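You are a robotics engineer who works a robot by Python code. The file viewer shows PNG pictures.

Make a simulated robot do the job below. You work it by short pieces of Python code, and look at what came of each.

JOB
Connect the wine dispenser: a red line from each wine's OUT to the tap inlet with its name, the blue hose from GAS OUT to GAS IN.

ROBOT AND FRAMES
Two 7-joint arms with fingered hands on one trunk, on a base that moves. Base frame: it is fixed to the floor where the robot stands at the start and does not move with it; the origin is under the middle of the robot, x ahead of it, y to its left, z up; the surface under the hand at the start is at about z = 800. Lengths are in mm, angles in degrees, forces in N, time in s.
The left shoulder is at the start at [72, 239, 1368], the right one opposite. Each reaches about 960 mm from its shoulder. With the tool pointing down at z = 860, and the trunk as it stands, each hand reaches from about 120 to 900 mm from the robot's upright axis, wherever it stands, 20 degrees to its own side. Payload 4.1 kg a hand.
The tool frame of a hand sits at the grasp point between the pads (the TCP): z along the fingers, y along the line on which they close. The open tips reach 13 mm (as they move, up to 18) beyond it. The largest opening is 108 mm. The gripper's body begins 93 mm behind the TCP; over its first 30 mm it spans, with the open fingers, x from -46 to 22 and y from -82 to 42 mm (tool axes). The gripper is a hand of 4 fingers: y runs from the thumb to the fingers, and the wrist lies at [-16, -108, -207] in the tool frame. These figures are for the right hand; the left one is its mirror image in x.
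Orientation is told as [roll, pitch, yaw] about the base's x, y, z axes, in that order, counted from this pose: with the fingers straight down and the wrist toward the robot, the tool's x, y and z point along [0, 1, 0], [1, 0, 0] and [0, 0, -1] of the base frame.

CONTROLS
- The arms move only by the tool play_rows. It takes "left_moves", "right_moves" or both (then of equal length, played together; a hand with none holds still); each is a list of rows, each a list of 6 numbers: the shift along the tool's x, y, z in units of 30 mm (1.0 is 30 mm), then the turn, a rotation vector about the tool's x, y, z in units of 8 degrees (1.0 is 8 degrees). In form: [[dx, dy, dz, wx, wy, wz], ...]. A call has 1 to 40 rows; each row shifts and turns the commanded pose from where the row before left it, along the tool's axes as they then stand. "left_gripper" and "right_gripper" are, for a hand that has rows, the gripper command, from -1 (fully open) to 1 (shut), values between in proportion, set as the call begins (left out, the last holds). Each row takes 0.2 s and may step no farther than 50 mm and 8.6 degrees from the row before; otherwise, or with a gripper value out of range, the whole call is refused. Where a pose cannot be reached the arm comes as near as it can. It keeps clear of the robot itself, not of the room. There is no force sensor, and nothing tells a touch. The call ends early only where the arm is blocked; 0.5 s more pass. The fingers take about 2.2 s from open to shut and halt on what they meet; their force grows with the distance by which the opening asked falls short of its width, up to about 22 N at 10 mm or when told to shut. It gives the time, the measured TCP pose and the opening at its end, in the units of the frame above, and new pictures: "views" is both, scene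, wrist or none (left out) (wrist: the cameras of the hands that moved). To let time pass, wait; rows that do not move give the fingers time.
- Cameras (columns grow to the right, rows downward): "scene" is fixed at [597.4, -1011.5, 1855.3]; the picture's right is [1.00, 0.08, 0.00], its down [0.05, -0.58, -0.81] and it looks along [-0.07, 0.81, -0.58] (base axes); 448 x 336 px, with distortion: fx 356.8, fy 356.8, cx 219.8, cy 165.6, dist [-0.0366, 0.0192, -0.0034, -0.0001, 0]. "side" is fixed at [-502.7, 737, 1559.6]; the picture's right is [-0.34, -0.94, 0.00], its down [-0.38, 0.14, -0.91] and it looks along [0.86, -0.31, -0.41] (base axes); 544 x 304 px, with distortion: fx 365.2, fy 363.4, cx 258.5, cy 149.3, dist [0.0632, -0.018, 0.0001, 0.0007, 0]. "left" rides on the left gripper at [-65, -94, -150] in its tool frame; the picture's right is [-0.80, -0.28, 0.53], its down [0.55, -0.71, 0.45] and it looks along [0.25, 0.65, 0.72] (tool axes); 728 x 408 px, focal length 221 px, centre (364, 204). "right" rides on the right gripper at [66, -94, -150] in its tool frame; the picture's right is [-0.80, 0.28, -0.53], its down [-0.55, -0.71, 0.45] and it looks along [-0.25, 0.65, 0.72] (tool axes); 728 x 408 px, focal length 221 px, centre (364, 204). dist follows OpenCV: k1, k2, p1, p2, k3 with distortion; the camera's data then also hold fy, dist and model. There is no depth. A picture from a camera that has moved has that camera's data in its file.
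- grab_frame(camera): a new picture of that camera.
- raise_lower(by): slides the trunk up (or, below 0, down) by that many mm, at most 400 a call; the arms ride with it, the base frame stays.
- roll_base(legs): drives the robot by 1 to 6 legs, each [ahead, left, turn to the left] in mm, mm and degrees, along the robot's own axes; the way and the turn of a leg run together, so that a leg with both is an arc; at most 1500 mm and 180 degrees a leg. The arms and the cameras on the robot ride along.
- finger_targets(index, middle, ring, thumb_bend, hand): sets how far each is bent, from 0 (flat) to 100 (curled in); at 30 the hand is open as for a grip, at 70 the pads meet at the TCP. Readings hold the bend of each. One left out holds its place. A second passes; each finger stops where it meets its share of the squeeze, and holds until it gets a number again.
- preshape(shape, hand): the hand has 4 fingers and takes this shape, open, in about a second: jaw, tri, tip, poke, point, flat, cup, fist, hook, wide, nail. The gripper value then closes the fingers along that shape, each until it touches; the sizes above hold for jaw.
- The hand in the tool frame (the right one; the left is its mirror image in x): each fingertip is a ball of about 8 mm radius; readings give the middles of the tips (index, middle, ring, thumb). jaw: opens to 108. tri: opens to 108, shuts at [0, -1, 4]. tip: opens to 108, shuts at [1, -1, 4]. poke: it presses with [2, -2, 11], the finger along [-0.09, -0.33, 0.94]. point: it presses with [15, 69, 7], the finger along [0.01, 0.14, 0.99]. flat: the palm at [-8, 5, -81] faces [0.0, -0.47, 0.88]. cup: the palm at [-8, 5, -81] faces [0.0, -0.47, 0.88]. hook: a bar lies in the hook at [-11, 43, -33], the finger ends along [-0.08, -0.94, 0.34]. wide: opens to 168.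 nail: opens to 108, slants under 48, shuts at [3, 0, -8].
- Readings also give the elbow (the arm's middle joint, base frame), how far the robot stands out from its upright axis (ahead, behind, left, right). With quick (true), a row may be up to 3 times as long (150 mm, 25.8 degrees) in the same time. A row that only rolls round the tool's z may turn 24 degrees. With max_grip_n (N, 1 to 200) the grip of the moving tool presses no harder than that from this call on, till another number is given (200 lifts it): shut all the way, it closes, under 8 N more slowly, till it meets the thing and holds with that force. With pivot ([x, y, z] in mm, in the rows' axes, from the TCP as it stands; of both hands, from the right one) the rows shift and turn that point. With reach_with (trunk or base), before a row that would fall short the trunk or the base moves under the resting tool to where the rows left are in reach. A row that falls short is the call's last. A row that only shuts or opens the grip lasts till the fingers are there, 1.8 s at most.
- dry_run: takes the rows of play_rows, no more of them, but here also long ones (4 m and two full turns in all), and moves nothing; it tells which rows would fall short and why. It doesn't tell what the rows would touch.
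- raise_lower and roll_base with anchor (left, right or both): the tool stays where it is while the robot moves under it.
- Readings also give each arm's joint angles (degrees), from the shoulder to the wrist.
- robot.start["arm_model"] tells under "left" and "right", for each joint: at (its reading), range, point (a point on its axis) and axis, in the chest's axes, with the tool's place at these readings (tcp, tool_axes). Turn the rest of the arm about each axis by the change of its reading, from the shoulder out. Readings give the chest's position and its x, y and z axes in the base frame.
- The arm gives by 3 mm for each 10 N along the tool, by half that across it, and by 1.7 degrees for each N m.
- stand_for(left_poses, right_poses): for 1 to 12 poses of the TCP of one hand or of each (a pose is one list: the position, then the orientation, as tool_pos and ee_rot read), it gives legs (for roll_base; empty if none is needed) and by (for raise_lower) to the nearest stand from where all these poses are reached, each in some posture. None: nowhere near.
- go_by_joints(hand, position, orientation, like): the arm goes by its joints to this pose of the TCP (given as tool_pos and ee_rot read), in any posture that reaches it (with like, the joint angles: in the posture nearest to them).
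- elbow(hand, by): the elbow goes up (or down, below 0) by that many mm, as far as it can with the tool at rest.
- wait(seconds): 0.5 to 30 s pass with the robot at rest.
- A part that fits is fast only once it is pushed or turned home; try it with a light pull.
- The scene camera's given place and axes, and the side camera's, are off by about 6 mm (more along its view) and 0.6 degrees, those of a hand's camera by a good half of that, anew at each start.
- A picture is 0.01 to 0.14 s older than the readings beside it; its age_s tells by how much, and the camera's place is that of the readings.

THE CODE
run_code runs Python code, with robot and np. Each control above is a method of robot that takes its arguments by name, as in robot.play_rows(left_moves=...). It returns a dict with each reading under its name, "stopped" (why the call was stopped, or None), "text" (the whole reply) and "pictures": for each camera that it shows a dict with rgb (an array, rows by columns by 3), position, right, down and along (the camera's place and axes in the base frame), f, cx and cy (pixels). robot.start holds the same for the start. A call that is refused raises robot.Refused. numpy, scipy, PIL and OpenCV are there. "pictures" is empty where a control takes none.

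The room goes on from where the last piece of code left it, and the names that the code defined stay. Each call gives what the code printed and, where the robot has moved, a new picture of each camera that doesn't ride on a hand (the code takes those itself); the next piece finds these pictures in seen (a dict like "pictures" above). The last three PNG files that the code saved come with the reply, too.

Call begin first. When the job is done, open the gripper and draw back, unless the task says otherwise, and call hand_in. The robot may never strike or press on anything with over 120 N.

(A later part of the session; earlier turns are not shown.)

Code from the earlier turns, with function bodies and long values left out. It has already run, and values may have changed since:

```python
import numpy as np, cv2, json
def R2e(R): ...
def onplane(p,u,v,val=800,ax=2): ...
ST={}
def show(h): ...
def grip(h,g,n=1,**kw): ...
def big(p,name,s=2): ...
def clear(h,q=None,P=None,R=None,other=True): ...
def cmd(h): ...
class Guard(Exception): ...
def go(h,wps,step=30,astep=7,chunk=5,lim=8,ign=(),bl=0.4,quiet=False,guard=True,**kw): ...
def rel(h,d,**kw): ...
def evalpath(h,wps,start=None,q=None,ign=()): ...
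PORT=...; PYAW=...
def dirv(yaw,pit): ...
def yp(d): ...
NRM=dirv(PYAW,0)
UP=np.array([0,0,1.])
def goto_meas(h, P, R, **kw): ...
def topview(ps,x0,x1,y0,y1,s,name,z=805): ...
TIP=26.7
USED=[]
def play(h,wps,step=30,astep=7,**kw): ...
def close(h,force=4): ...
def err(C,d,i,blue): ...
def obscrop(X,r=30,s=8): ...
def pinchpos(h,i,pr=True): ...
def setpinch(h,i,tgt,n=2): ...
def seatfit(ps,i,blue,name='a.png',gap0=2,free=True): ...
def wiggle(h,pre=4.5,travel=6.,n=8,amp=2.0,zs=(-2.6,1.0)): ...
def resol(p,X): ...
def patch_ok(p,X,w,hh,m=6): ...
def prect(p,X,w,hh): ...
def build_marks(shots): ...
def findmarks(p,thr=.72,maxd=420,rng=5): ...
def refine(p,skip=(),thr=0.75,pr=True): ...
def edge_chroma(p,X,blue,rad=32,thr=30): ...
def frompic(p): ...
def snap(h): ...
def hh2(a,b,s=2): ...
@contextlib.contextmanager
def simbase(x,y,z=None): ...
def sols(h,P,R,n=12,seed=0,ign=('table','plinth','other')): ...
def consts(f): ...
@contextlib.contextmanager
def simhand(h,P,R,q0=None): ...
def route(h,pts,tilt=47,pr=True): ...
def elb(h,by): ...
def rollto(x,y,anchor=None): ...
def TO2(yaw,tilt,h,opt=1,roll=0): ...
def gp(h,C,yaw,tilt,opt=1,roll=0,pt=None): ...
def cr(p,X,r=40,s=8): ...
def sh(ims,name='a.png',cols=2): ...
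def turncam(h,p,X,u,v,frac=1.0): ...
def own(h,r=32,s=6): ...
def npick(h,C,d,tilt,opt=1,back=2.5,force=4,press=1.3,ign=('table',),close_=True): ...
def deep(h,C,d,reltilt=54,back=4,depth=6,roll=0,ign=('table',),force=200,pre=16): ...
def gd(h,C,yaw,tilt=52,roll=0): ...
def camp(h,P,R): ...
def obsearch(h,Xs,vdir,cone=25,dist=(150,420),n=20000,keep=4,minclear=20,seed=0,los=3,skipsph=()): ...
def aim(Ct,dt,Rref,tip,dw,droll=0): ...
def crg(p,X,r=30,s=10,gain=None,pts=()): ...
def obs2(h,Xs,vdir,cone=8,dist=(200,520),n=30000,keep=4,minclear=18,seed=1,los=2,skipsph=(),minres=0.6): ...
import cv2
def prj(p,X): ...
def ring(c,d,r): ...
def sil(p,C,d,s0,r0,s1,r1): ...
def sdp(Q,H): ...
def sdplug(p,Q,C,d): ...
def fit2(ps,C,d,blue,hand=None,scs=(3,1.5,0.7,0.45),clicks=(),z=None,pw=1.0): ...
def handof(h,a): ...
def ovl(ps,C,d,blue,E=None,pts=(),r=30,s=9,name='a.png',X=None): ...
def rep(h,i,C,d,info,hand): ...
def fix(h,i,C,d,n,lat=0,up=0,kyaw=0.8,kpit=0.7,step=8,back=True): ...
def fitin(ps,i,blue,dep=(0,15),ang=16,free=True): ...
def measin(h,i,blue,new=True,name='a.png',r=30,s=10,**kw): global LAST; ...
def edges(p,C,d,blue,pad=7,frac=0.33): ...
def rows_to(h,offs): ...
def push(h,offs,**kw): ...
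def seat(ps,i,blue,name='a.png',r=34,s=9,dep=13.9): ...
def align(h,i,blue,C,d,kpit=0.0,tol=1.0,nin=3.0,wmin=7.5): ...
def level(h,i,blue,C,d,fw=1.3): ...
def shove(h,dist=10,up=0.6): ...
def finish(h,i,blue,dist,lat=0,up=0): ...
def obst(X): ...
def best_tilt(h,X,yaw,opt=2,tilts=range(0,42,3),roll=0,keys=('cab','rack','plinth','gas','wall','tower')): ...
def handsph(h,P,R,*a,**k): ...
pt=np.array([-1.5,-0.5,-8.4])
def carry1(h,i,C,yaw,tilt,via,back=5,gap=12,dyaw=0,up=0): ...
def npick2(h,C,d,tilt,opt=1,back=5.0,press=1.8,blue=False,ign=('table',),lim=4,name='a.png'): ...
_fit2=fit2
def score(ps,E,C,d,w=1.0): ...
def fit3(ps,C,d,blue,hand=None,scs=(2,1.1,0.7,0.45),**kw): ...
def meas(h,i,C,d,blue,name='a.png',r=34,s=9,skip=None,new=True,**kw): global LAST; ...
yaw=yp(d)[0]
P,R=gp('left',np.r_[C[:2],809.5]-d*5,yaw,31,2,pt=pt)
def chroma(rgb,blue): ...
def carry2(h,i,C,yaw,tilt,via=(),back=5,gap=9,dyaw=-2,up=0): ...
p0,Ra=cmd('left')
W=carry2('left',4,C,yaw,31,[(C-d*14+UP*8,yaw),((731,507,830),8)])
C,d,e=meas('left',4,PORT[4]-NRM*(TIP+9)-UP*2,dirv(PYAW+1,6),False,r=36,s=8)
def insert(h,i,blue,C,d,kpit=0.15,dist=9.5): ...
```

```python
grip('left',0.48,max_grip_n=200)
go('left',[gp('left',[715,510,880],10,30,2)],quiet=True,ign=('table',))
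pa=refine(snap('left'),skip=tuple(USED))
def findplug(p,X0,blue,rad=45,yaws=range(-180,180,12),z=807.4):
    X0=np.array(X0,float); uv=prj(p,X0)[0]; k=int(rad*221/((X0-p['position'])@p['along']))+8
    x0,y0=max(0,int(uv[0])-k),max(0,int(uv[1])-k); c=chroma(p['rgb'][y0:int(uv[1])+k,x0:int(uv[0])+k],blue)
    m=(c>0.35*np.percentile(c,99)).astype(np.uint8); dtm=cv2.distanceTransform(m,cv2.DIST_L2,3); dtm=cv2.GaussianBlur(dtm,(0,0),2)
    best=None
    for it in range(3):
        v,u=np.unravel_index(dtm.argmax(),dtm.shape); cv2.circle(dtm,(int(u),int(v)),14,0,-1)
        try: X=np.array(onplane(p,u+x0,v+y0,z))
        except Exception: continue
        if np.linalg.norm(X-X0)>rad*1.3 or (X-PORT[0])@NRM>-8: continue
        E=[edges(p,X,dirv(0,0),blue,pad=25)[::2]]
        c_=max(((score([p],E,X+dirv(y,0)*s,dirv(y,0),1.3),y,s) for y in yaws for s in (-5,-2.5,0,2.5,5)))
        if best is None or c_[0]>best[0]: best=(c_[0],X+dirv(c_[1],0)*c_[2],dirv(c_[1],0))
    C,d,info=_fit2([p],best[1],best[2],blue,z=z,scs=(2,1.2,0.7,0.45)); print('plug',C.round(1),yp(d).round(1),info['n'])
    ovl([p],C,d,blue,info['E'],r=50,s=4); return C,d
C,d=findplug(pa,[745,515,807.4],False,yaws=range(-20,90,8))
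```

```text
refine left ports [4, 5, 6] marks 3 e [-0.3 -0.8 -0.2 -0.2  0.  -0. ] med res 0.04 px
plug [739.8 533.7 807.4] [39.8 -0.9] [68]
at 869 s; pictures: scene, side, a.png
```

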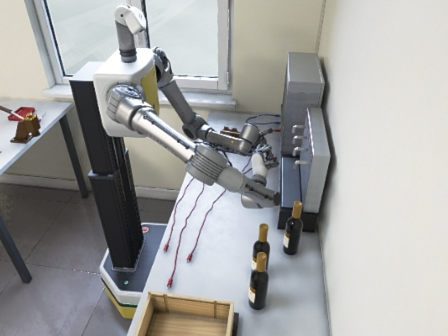

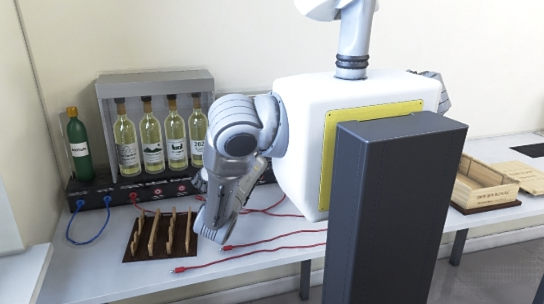

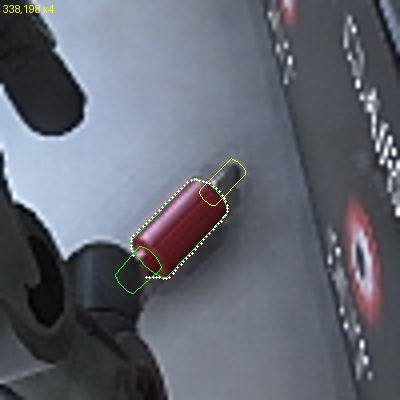

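```python
yaw=yp(d)[0]
for yw in (yaw,yaw-8):
  for tl in (30,34):
    P,R=gp('left',np.r_[C[:2],809.5]-d*5,yw,tl,2,pt=pt)
    e=evalpath('left',[(P+UP*20,R),(P,R)],ign=('table',)); print(round(yw),tl,e['ck'],round(e['clear']),round(e['marg']),e['q'].round())
yaw=yaw-5
npick2('left',C,dirv(yaw,0),32,opt=2,press=3.0,back=4.5)
```

```text
40 30 ('cab', 0, 4) -17 2 [  36.   -3.  -24.   51.  -24. -109.  165.]
40 34 ('cab', 0, 4) -9 3 [  35.   -3.  -25.   51.  -26. -108.  168.]
32 30 ('cab', 0, 3) -10 4 [  32.   -0.  -27.   58.  -25. -107.  159.]
32 34 ('cab', 0, 4) -1 6 [  31.   -0.  -29.   58.  -28. -106.  162.]
left [715.7 510.  871.1] [-30.2   0.4 100. ] w 28.1 elb [339.7 556.5 962.9] q [  23.8    6.6  -34.7   86.9  -27.6 -110.4  138.7] t 869.0
Traceback (most recent call last):
  File "code215", line 7, in <module>
    npick2('left',C,dirv(yaw,0),32,opt=2,press=3.0,back=4.5)
    ~~~~~~^^^^^^^^^^^^^^^^^^^^^^^^^^^^^^^^^^^^^^^^^^^^^^^^^^
  File "code203", line 8, in npick2
    go(h,[(P+UP*20,R)],ign=ign,quiet=True,lim=lim)
    ~~^^^^^^^^^^^^^^^^^^^^^^^^^^^^^^^^^^^^^^^^^^^^
Guard: row 0 of 4: {'cab': (-9, 0)} ikerr 0 q [  33.   -1.  -26.   59.  -27. -110.  161.]
at 869 s; pictures: none, as the robot has not moved
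```

```python
grip('left',0.44,max_grip_n=200)
P,R=gp('left',np.r_[C[:2],809.5]-d*2.5,19,33,2,pt=pt)
go('left',[(P+UP*18,R)],ign=('table',),quiet=True,lim=4)
goto_meas('left',P+UP*5,R,ign=('table',),quiet=True,lim=4); rel('left',-UP*7.5,ign=('table',),step=4,bl=0.7,quiet=True,lim=4)
grip('left',1,n=2,max_grip_n=10); print(ST['left_grip_width'])
p0,Ra=cmd('left'); mid=p0+Ra@pt
W=[gp('left',mid+np.array([-10,-4,3.]),17,33,2,pt=pt),gp('left',[712,500,mid[2]+3],6,31,2,pt=pt),gp('left',[712,500,mid[2]+1],6,31,2,pt=pt)]
go('left',W,ign=('table',),step=12,chunk=30,quiet=True,lim=4); print(ST['left_grip_width'])
grip('left',0.5,n=1,max_grip_n=200)
rel('left',UP*22,ign=('table',),quiet=True)
pa=refine(snap('left'),skip=tuple(USED),pr=False); C,d=findplug(pa,[716,502,807.4],False,yaws=range(-20,70,8))
```

```text
14.8
14.8
plug [732.3 508.3 807.4] [ 6.5 -0.2] [37]
at 877 s; pictures: scene, side, a.png
```

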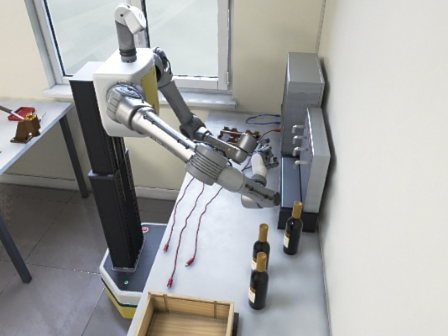

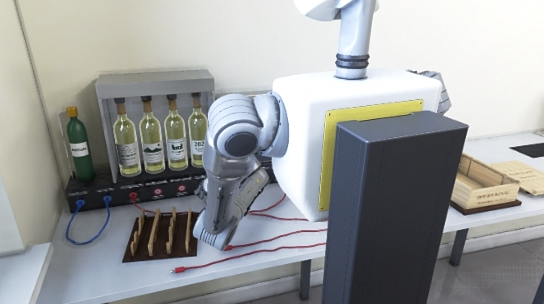

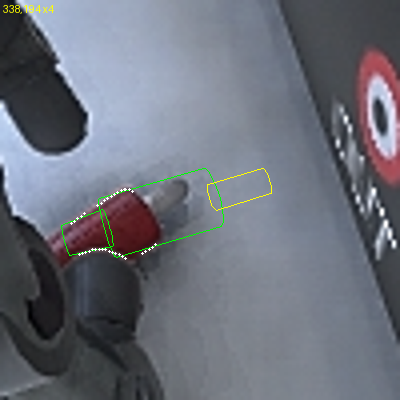

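```python
F=np.array(onplane(pa,338+147/4-0.5,194+213/4-0.5,807.4)); d=dirv(22,0)
C,d,info=fit3([pa],F-d*12.8,d,False,z=807.4); print(C,yp(d),info['n']); yaw=yp(d)[0]
im=ovl([pa],C,d,False,info['E'],r=30,s=6,name='b.png')
npick2('left',C,d,31,opt=2,press=3.0,back=5)
```

```text
[716.2 502.9 807.4] [26.4 -0.1] [53]
off [ 0.3 -0.1  0. ] lag z 0.9 mid z 809.9 ax 4.8 lat -0.9 yaw -0.4 map ax 5.4 lat -0.4 [77]
at 879 s; pictures: scene, side, b.png, a.png
```

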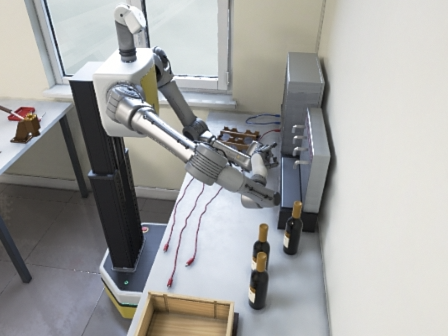

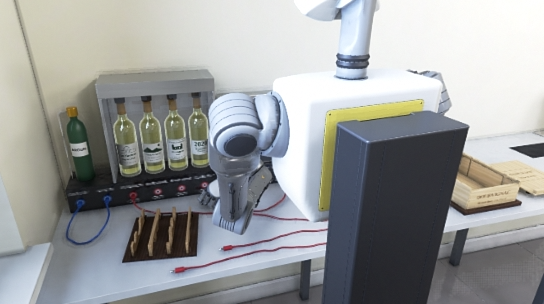

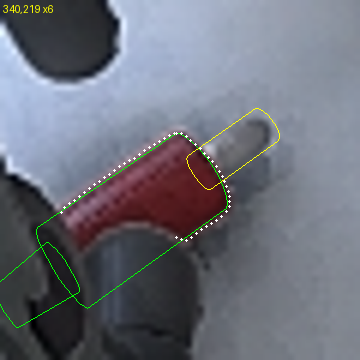

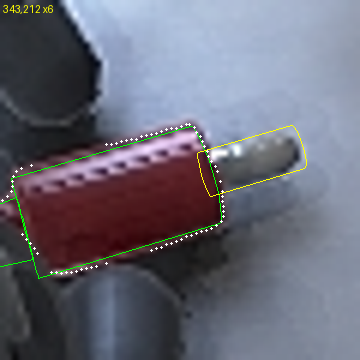

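```python
import inspect,time
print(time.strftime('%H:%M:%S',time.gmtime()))
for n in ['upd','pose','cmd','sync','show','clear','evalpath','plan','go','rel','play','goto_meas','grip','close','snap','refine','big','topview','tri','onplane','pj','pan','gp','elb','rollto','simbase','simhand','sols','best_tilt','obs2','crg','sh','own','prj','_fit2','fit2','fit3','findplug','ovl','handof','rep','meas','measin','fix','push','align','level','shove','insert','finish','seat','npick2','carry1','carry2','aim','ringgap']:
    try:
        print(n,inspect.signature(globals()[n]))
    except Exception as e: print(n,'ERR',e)
print(C,yaw,d)
show()
```

```text
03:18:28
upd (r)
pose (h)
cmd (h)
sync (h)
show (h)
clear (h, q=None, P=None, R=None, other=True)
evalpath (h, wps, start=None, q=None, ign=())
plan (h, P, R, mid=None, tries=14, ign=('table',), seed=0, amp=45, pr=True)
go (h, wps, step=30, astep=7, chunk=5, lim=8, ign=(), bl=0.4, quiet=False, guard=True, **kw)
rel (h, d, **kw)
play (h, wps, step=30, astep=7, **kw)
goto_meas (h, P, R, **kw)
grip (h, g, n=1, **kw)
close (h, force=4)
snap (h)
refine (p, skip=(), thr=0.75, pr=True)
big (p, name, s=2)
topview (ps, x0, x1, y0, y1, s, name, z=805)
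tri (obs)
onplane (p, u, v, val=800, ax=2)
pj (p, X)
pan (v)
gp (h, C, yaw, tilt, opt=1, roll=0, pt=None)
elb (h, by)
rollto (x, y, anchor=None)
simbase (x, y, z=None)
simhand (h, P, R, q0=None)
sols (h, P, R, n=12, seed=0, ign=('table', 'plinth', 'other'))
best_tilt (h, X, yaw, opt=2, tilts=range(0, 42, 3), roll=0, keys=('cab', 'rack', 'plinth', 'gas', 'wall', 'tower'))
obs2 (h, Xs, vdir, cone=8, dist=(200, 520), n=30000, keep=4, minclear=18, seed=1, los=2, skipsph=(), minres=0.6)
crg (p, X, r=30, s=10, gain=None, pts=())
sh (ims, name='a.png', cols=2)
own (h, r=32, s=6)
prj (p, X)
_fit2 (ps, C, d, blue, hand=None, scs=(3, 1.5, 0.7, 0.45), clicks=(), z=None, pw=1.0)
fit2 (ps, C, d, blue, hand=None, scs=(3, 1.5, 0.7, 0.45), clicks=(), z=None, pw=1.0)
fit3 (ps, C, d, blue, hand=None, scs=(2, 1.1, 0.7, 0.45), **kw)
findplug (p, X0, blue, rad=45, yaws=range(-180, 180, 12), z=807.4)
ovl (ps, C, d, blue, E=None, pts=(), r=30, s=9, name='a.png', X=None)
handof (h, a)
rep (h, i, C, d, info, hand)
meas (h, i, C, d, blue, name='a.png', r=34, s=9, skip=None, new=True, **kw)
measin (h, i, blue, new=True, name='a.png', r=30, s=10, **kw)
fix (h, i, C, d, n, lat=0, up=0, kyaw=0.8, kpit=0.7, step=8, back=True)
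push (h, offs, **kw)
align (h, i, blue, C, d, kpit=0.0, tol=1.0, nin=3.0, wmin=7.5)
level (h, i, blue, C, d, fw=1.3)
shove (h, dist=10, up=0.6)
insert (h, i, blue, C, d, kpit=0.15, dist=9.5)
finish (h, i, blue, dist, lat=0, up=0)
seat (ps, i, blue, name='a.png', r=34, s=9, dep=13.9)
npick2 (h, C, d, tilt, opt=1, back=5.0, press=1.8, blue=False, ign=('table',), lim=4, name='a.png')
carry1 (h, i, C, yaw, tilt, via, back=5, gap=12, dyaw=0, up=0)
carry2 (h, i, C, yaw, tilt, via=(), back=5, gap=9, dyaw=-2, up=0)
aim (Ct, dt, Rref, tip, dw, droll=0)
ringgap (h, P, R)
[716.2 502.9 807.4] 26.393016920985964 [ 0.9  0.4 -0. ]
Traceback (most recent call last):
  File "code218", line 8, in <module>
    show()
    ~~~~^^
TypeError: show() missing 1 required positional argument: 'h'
at 879 s; pictures: none, as the robot has not moved
```

```python
import dis
show('left');show('right')
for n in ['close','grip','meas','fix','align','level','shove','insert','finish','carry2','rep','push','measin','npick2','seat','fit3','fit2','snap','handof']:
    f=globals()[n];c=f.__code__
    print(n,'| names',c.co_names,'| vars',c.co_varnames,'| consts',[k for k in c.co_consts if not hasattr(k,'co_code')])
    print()
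```

```text
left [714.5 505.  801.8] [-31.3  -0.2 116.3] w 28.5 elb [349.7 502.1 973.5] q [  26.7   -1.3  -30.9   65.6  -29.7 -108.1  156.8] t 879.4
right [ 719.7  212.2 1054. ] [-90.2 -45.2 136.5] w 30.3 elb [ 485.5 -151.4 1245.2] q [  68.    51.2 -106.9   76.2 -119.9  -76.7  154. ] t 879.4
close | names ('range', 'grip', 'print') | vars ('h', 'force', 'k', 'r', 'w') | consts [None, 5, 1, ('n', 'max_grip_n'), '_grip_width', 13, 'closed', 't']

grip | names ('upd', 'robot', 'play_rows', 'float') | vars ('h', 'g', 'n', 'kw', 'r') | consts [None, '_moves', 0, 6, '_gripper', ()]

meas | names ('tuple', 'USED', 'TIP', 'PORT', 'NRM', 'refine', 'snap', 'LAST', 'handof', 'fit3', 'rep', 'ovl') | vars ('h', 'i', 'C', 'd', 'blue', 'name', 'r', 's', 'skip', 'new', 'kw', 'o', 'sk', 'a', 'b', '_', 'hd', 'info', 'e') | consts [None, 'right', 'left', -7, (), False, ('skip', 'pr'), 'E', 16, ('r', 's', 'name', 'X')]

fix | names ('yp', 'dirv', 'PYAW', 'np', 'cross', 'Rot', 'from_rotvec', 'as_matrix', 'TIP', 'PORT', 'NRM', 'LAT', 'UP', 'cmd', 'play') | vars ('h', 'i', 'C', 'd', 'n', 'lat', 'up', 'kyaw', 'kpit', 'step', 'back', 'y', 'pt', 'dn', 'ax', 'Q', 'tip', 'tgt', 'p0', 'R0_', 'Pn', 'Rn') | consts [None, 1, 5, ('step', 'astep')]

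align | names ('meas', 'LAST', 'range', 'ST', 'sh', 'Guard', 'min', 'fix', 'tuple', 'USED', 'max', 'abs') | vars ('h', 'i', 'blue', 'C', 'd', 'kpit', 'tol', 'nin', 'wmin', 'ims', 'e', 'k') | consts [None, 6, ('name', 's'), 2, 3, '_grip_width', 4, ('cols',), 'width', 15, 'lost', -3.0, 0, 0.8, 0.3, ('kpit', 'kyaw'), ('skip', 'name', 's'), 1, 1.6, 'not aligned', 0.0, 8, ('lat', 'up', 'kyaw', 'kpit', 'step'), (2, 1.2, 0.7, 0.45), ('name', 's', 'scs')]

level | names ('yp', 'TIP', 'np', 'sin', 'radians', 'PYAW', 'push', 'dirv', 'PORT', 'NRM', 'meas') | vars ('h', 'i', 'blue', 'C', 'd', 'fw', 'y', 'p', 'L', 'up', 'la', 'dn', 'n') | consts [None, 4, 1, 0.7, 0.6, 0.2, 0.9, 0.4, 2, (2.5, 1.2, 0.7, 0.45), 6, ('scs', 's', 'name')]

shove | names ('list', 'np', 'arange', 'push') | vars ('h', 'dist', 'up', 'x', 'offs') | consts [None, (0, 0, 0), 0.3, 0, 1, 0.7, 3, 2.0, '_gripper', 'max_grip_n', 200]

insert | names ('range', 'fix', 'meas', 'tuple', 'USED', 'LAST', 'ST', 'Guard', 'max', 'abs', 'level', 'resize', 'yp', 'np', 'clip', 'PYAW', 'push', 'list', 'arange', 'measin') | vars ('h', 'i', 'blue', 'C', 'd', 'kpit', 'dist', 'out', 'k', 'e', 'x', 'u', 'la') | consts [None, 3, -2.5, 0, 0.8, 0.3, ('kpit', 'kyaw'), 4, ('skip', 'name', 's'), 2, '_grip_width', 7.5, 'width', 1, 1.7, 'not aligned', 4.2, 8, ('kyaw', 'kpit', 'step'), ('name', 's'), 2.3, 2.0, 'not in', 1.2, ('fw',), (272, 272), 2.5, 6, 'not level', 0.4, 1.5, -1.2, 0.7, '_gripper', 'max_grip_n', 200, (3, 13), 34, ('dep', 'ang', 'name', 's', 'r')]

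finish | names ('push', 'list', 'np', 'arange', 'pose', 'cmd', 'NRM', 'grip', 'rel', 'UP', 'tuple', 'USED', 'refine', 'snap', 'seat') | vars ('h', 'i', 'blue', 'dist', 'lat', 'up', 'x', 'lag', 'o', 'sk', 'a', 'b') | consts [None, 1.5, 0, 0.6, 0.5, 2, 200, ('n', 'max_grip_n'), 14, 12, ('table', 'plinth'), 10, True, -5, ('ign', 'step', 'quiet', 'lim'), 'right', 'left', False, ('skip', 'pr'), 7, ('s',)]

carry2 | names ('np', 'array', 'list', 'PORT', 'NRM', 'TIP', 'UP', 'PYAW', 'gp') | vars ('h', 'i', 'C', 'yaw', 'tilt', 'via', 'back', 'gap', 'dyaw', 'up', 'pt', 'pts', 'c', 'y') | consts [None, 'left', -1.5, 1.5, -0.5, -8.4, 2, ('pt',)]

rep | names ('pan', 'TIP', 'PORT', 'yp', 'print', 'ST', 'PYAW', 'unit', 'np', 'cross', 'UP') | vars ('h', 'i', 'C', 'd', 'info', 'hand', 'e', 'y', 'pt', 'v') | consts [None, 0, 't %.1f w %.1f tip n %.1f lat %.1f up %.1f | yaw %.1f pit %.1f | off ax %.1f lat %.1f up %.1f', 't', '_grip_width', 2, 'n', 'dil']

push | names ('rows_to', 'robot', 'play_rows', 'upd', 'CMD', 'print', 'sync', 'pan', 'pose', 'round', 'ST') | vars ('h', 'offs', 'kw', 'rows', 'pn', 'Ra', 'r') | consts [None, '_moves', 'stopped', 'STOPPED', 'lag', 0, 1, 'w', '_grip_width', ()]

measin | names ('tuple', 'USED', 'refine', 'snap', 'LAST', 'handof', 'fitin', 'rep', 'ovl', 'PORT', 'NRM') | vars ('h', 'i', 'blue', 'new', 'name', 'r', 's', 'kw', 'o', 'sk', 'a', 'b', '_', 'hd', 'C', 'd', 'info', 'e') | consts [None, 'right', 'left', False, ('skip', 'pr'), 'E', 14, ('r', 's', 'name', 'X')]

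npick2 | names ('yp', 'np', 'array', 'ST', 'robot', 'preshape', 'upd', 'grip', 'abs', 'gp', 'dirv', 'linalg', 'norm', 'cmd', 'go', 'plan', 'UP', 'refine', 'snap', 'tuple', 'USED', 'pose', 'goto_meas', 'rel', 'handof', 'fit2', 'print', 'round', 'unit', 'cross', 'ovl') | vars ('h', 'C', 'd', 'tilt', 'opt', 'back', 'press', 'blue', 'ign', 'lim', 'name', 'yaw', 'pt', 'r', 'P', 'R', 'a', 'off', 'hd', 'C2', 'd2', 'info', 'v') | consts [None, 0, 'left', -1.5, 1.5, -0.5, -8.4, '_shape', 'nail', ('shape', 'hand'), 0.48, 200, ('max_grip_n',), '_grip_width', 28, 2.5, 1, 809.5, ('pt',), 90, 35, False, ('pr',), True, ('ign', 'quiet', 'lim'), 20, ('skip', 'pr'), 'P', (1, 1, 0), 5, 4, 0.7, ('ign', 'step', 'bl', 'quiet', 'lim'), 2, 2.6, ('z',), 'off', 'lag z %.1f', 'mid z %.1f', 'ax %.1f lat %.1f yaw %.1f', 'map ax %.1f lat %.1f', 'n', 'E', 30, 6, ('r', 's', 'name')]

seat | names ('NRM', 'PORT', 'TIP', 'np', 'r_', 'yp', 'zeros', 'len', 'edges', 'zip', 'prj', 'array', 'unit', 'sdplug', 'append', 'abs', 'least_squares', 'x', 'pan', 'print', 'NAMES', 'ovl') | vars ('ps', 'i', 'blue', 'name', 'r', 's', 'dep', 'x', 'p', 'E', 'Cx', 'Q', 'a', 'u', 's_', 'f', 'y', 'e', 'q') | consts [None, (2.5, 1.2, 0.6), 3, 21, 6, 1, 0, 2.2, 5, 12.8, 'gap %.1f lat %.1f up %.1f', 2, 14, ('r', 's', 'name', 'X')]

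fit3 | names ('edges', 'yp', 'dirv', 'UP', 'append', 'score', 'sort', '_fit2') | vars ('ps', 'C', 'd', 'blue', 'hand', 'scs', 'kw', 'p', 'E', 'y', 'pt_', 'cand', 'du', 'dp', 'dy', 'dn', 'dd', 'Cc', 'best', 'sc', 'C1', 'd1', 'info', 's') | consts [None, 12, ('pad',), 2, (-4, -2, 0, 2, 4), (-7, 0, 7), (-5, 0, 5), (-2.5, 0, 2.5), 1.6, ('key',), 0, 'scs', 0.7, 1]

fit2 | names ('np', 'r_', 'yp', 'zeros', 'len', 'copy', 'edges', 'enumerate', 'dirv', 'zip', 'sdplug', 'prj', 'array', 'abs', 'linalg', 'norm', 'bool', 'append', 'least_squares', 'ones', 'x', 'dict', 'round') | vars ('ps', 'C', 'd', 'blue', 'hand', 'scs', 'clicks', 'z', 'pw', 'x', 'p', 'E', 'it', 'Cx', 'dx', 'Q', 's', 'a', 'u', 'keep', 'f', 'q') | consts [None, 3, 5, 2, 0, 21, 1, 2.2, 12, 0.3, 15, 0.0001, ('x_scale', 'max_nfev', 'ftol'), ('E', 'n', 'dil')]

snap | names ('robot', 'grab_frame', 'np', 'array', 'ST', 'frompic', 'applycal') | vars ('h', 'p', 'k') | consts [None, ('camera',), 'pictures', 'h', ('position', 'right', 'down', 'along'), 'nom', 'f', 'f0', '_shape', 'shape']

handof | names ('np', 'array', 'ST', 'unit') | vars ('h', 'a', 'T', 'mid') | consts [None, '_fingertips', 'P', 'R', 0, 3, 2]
at 879 s; pictures: none, as the robot has not moved
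```

```python
W=carry2('left',4,C,yaw,31,[(C+UP*12,yaw)])
for P,R in W: print(np.round(P,1),np.round(R2e(R),1))
print(evalpath('left',W,ign=('table',)))
```

```text
[718.7 504.7 811.4] [-31.    0.  116.4]
[739.  504.4 832.3] [-31.    0.   84.4]
{'err': np.float64(0.13737404772520365), 'marg': np.float64(11.319459200243443), 'clear': 31.35625187885178, 'ck': ('plinth', 14, 5), 'speed': np.float64(4.816487487812964), 'q': array([ 21.5,  11. , -37.6,  84.8, -25. , -94.1, 133.2]), 'n': 6, 'endm': np.float64(20.923320364946974), 'elb': array([326.4, 585. , 959.8])}
at 879 s; pictures: none, as the robot has not moved
```

```python
W=carry2('left',4,C,yaw,31,[(C-5*d+UP*14,yaw)])
r=grip('left',0.846,max_grip_n=200)
print('w',ST['left_grip_width'],ST['t'])
go('left',W,ign=('table',),chunk=40,step=12,lim=2,quiet=True)
print('w',ST['left_grip_width'],ST['t'])
dn=dirv(PYAW-2,0)
Cn=PORT[4]-NRM*9-dn*TIP
C1,d1,e=meas('left',4,Cn,dn,False,name='a.png')
```

```text
w 14.9 880.1
w 12.5 882.1
t 882.1 w 12.5 tip n -9.2 lat -0.9 up -1.6 | yaw 0.8 pit 3.7 | off ax 4.6 lat 0.2 up -1.5 [84, 46] [0.3 0. ]
at 882 s; pictures: scene, side, a.png
```

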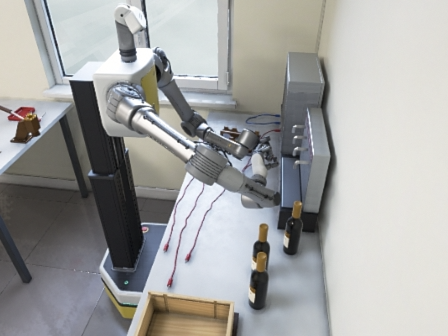

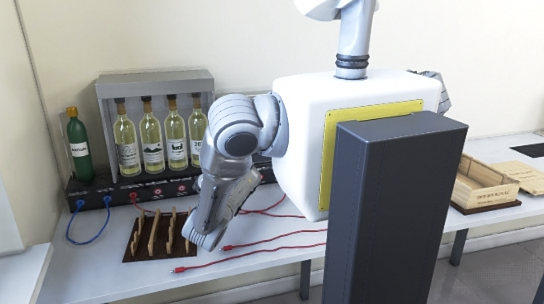

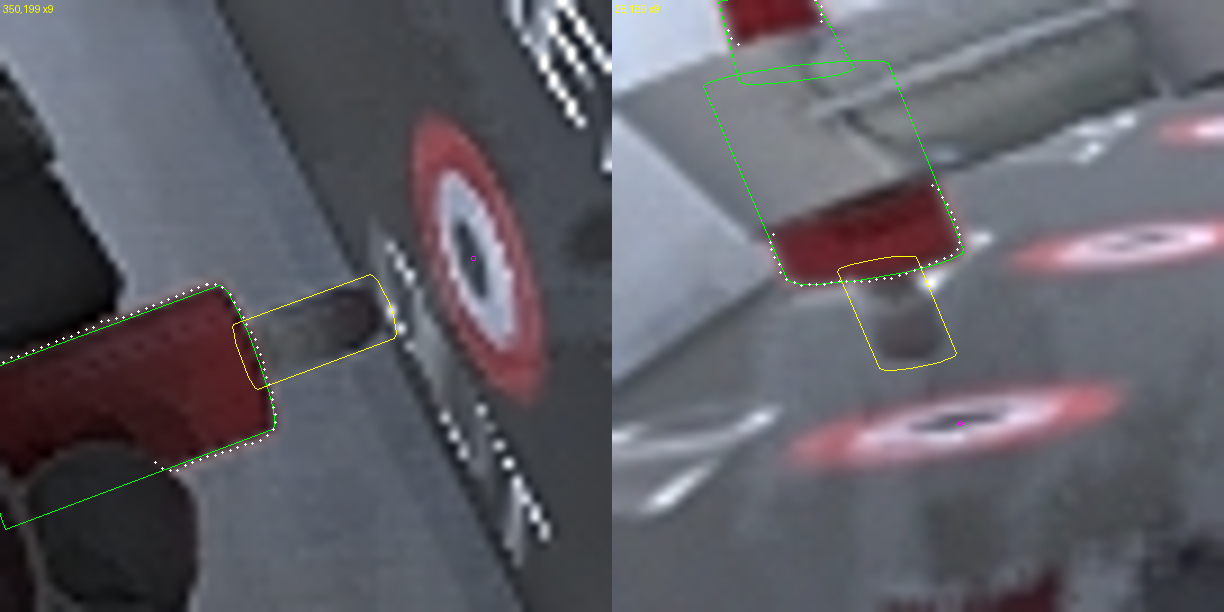

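```python
fix('left',4,C1,d1,-3.0,kyaw=0.8,kpit=0.5)
dn=dirv(PYAW,2); Cn=PORT[4]-NRM*3-dn*TIP
C1,d1,e=meas('left',4,Cn,dn,False,name='a.png')
```

```text
t 882.9 w 12.6 tip n -2.7 lat -0.1 up 0.1 | yaw 0.4 pit 2.1 | off ax 4.7 lat -0.2 up -0.9 [86, 45] [ 0.1 -0.2]
at 883 s; pictures: scene, side, a.png
```

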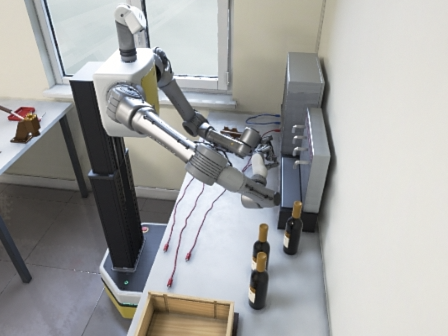

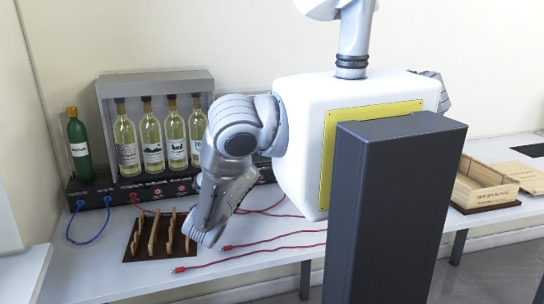

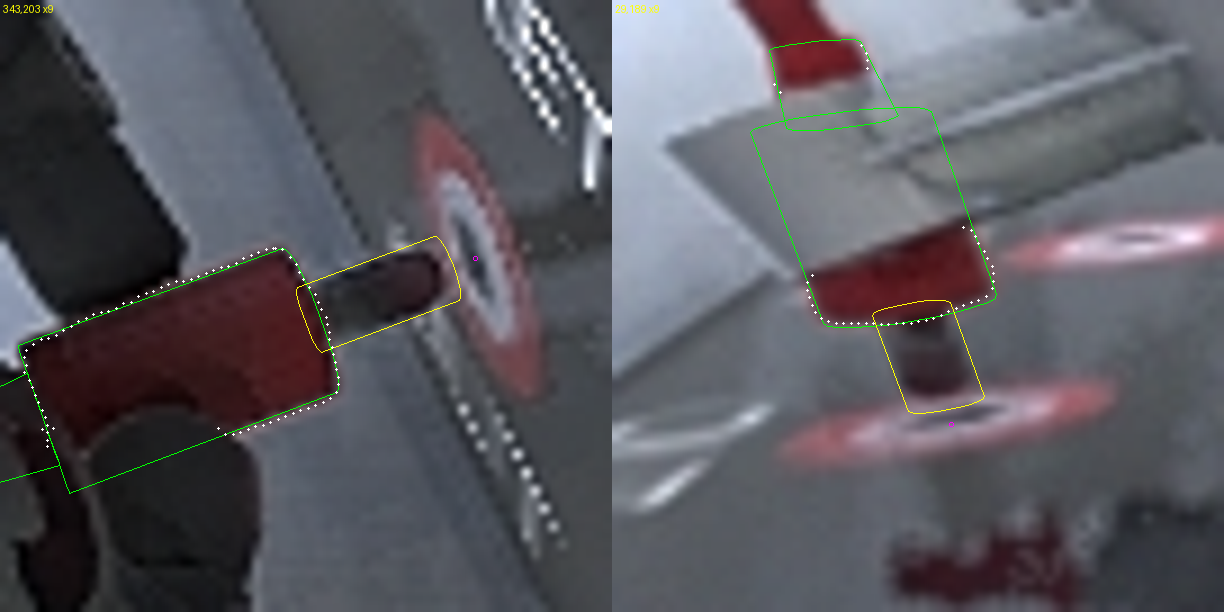

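```python
fix('left',4,C1,d1,5.0,kyaw=0.8,kpit=0.5,step=4)
dn=dirv(PYAW,1); Cn=PORT[4]+NRM*4.5-dn*TIP
C1,d1,e=meas('left',4,Cn,dn,False,name='a.png')
```

```text
t 883.8 w 12.6 tip n 3.4 lat -0.2 up 0.6 | yaw 0.0 pit 1.7 | off ax 4.5 lat 0.2 up -1.6 [77, 44] [ 0.2 -0. ]
at 884 s; pictures: scene, side, a.png
```

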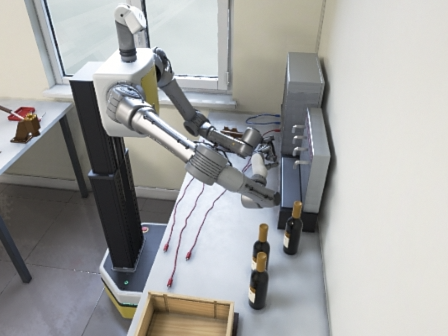

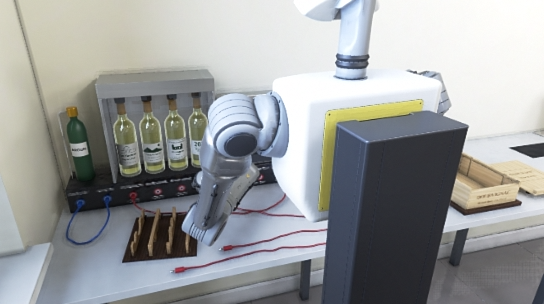

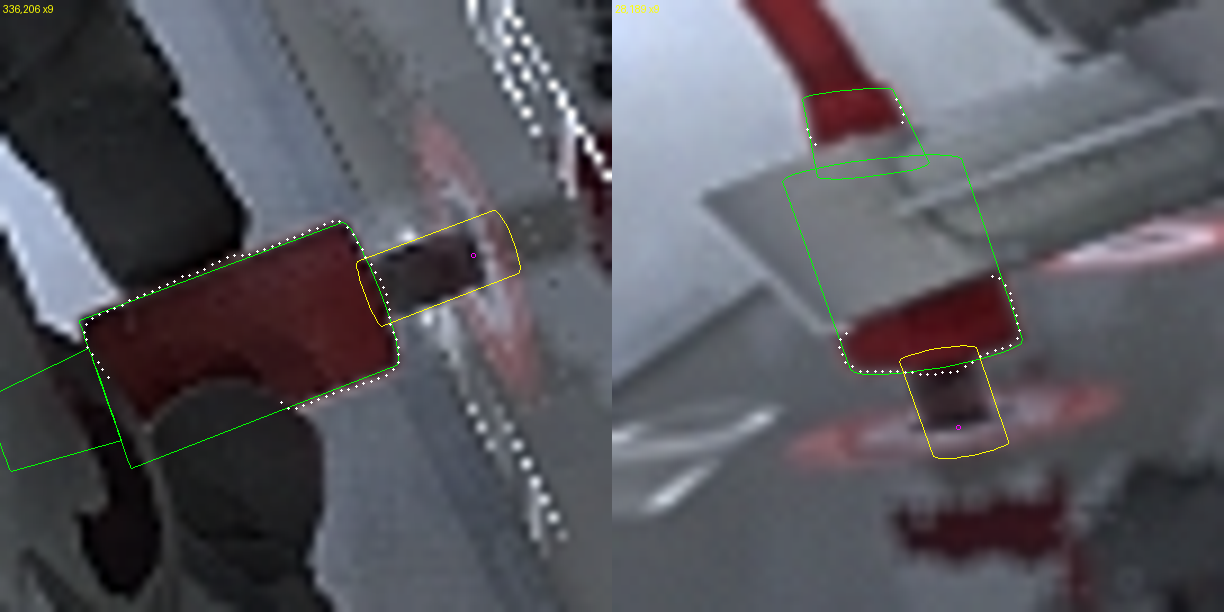

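```python
shove('left',9.5,0.3)
C1,d1,e=measin('left',4,False,dep=9,ang=3,name='a.png')
```

```text
lag [-4.1 -1.7 -0.8] w 11.9
Traceback (most recent call last):
  File "code224", line 2, in <module>
    C1,d1,e=measin('left',4,False,dep=9,ang=3,name='a.png')
            ~~~~~~^^^^^^^^^^^^^^^^^^^^^^^^^^^^^^^^^^^^^^^^^
  File "code150", line 23, in measin
    hd=handof(h,a); C,d,info=fitin([a,b],i,blue,**kw); e=rep(h,i,C,d,info,hd)
                             ~~~~~^^^^^^^^^^^^^^^^^^^
  File "code150", line 5, in fitin
    for dp in np.arange(dep[0],dep[1]+.1,1.0):
                        ~~~^^^
TypeError: 'int' object is not subscriptable
at 886 s; pictures: scene, side
```

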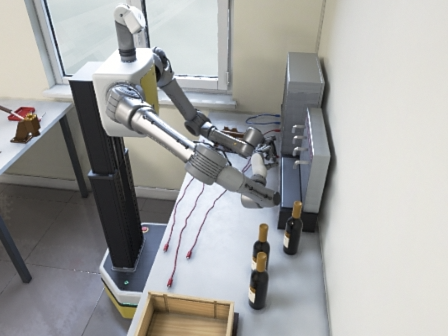

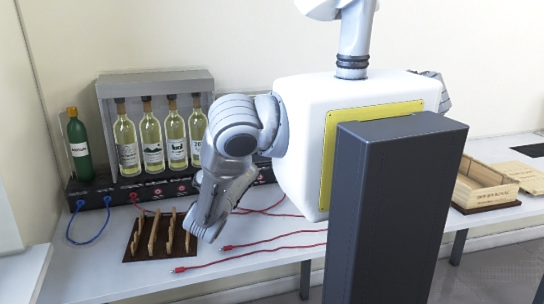

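```python
C1,d1,e=measin('left',4,False,dep=(3,14),ang=4,name='a.png')
```

```text
t 886.2 w 11.9 tip n 8.0 lat 1.1 up -1.8 | yaw 5.2 pit -9.4 | off ax 2.5 lat -1.4 up -0.5 [62, 37] [0.3 0.1]
at 886 s; pictures: a.png
```

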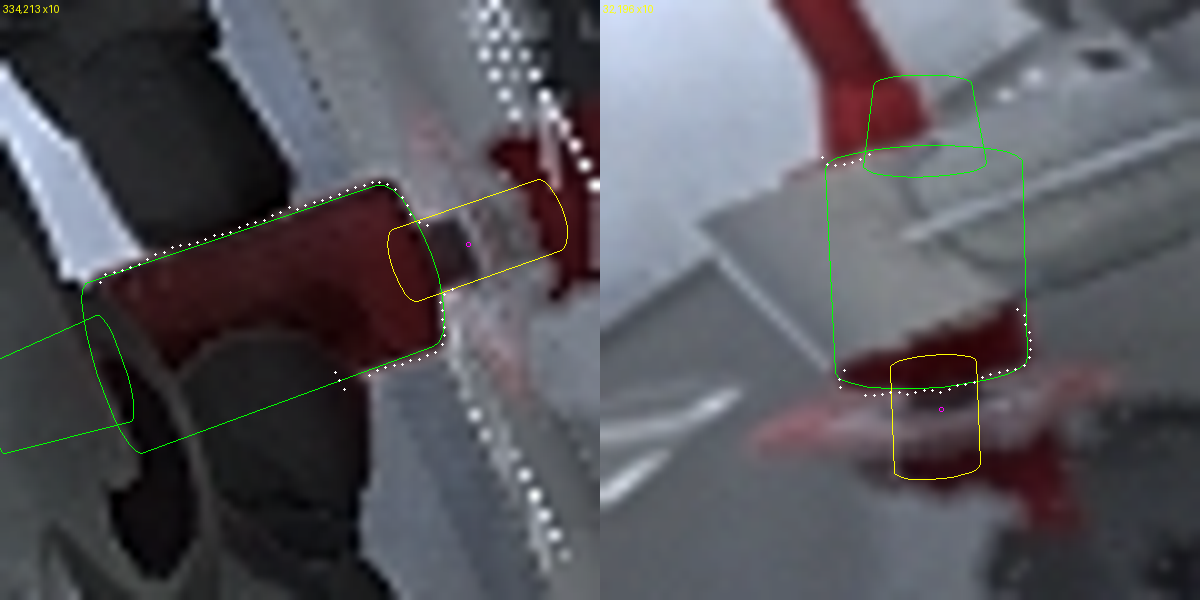

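```python
finish('left',4,False,7.5)
```

```text
lag [-4.8 -0.5 -1.5] w 12.3
lag [-2.3 -0.6 -1.8] w 12.4
oCla gap -0.7 lat -0.3 up 0.2 [72, 37]
at 891 s; pictures: scene, side, a.png
```

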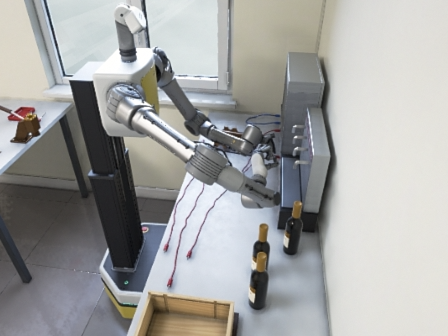

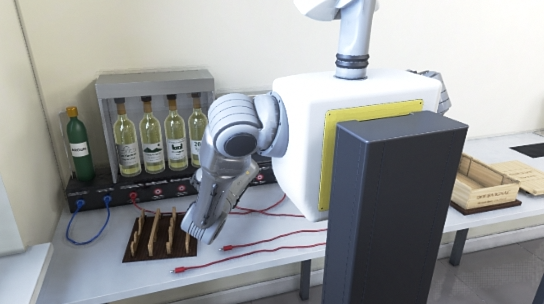

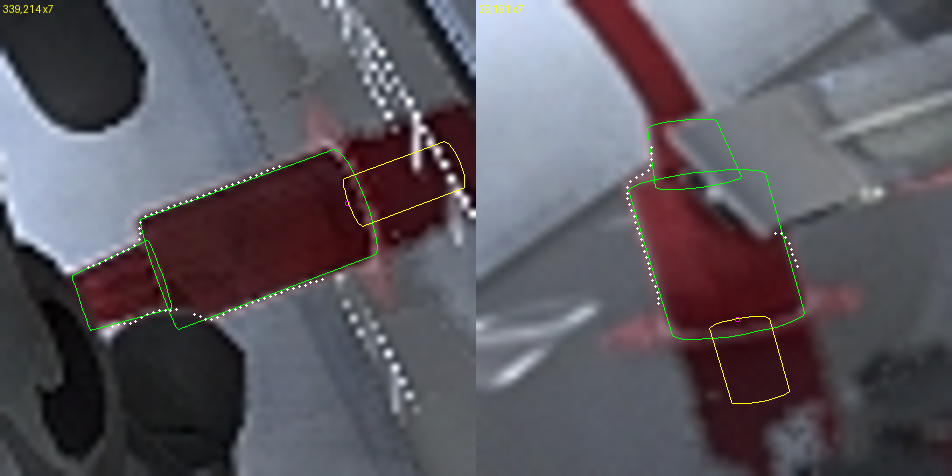

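```python
USED.append(4)
rel('left',UP*50-NRM*40,ign=('table','plinth'),quiet=True)
rel('left',UP*70-NRM*70,quiet=True)
a=refine(snap('left'),skip=tuple(USED));b=refine(snap('right'),skip=tuple(USED))
big(a,'a.png',2);big(b,'b.png',2)
show('left')
```

```text
refine left ports [3, 5, 6] marks 5 e [-1.3  1.1 -0.4 -0.1  0.1 -0.1] med res 0.15 px
refine right ports [] marks 6 e [-0.3  0.3  0.7  0.1  0.   0. ] med res 0.06 px
left [641.9 511.1 966.8] [-28.    0.1  83.6] w 27.2 elb [286.6 558.8 941.9] q [  15.6    5.6  -30.9  115.2  -36.  -115.7  108.4] t 893.5
at 893 s; pictures: scene, side, a.png, b.png
```

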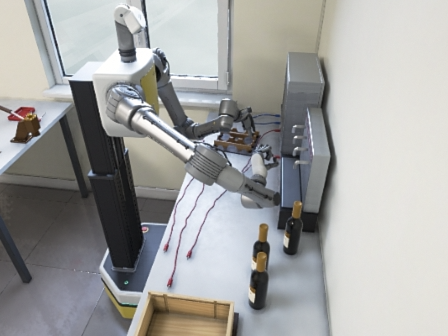

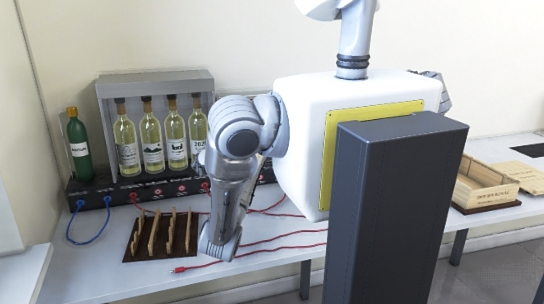

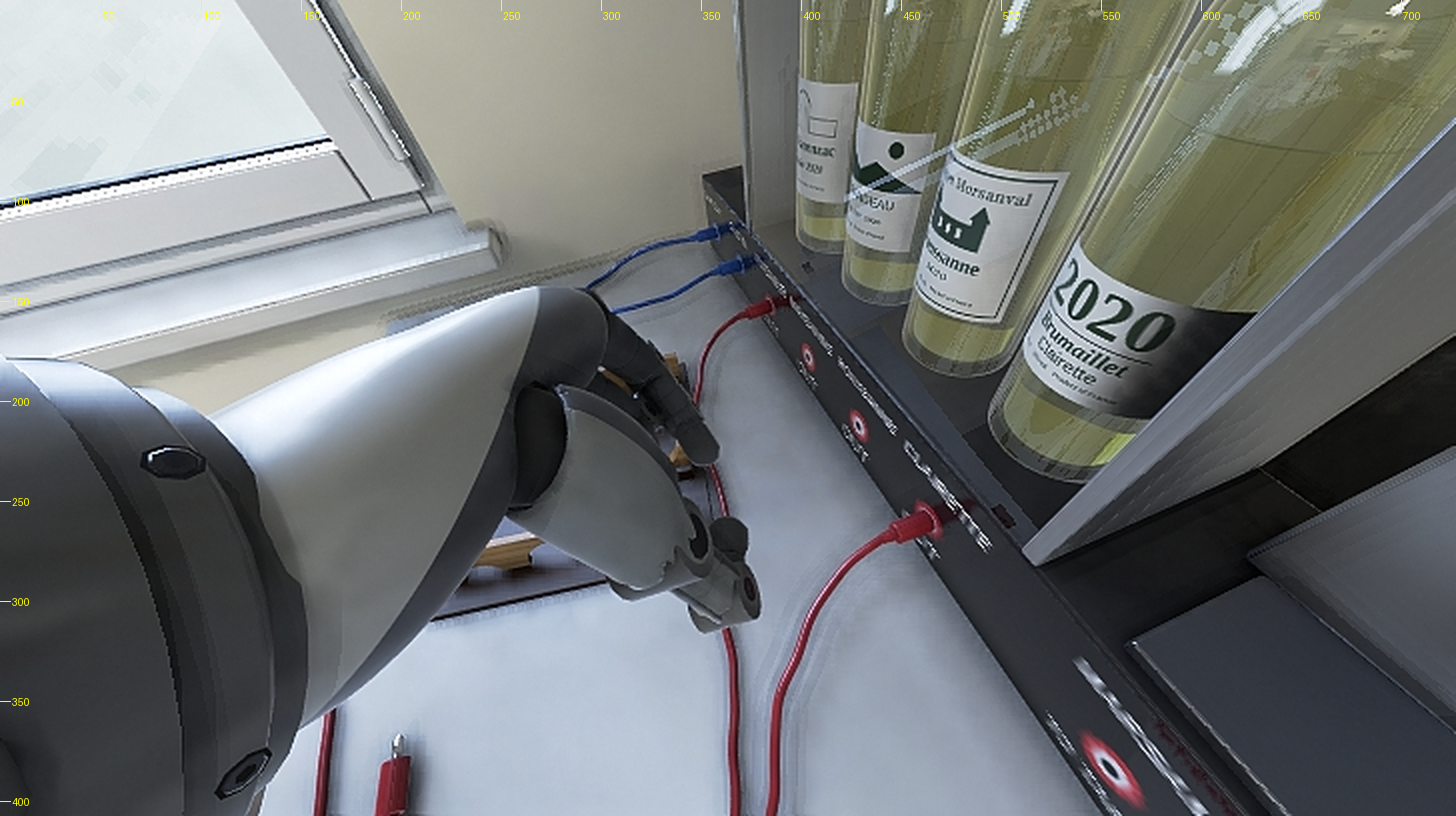

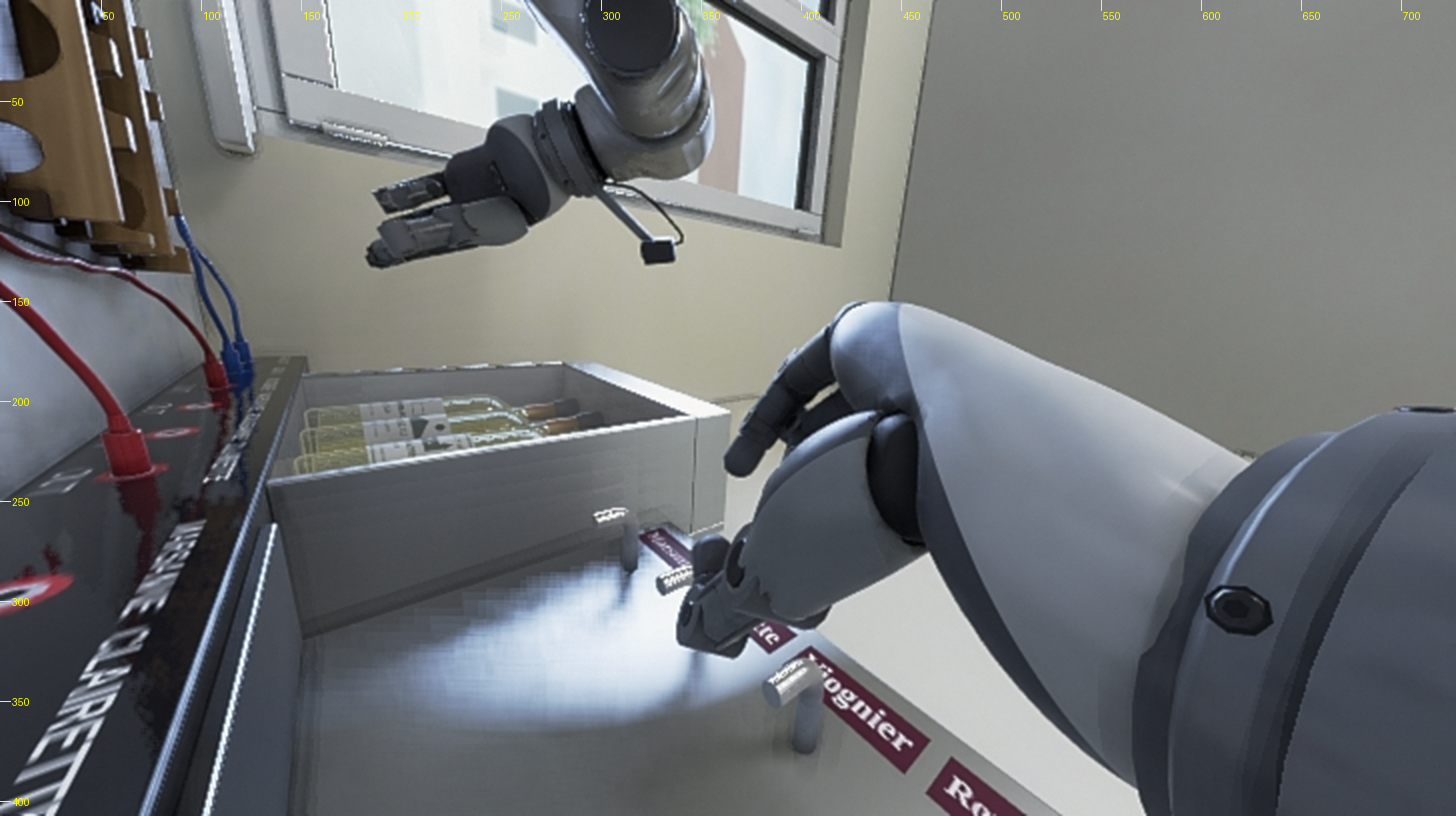

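```python
topview([a],250,850,300,900,1.6,'a.png',z=805)
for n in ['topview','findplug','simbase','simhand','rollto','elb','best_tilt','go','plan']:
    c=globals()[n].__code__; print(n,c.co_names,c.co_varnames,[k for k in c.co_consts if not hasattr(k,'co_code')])
X=onplane(a,197,395,807.4);print(X)
```

```text
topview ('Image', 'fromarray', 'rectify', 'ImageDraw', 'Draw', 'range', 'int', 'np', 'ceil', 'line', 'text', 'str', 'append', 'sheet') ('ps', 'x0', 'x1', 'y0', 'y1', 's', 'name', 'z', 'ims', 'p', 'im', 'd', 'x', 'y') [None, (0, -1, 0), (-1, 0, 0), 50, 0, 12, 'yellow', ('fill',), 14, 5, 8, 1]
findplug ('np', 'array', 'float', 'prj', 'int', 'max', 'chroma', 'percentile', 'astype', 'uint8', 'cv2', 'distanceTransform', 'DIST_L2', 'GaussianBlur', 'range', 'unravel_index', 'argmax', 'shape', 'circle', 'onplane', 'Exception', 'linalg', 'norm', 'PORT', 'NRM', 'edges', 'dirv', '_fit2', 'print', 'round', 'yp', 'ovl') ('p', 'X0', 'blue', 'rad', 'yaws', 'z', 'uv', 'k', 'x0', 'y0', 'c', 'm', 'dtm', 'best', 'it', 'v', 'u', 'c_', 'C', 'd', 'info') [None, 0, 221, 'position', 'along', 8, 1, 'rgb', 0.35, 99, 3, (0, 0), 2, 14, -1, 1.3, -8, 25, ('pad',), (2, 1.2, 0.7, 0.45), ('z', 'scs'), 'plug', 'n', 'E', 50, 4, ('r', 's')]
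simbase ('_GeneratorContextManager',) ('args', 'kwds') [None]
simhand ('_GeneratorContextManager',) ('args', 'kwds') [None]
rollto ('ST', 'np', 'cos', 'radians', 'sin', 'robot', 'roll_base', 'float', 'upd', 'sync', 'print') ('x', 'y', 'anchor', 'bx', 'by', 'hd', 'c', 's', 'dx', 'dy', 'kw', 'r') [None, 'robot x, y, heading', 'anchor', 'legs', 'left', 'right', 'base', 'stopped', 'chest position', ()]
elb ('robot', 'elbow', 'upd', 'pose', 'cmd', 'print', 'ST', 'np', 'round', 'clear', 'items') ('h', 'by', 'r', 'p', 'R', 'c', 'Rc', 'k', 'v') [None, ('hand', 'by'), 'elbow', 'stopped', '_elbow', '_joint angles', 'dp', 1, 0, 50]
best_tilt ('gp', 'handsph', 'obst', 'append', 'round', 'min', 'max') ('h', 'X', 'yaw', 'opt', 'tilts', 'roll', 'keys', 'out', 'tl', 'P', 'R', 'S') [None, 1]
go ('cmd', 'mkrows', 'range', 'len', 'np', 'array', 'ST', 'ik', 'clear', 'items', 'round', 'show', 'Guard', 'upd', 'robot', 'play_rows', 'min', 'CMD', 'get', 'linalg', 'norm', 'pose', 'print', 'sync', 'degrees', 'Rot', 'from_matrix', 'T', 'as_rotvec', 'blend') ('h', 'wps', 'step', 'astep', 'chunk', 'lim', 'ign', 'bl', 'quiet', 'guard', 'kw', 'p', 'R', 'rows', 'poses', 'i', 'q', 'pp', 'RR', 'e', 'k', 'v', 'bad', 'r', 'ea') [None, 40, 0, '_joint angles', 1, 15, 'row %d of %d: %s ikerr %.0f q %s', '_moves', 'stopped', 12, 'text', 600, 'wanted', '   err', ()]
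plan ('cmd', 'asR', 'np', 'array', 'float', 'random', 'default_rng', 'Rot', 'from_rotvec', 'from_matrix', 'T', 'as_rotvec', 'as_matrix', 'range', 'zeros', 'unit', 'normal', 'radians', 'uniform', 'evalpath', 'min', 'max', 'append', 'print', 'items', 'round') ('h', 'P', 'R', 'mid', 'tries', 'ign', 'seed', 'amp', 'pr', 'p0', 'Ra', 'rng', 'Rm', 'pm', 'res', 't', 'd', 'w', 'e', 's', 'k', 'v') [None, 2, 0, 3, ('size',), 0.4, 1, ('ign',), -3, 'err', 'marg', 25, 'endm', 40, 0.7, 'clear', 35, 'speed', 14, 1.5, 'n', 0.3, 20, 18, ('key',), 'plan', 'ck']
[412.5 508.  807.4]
at 893 s; pictures: a.png
```

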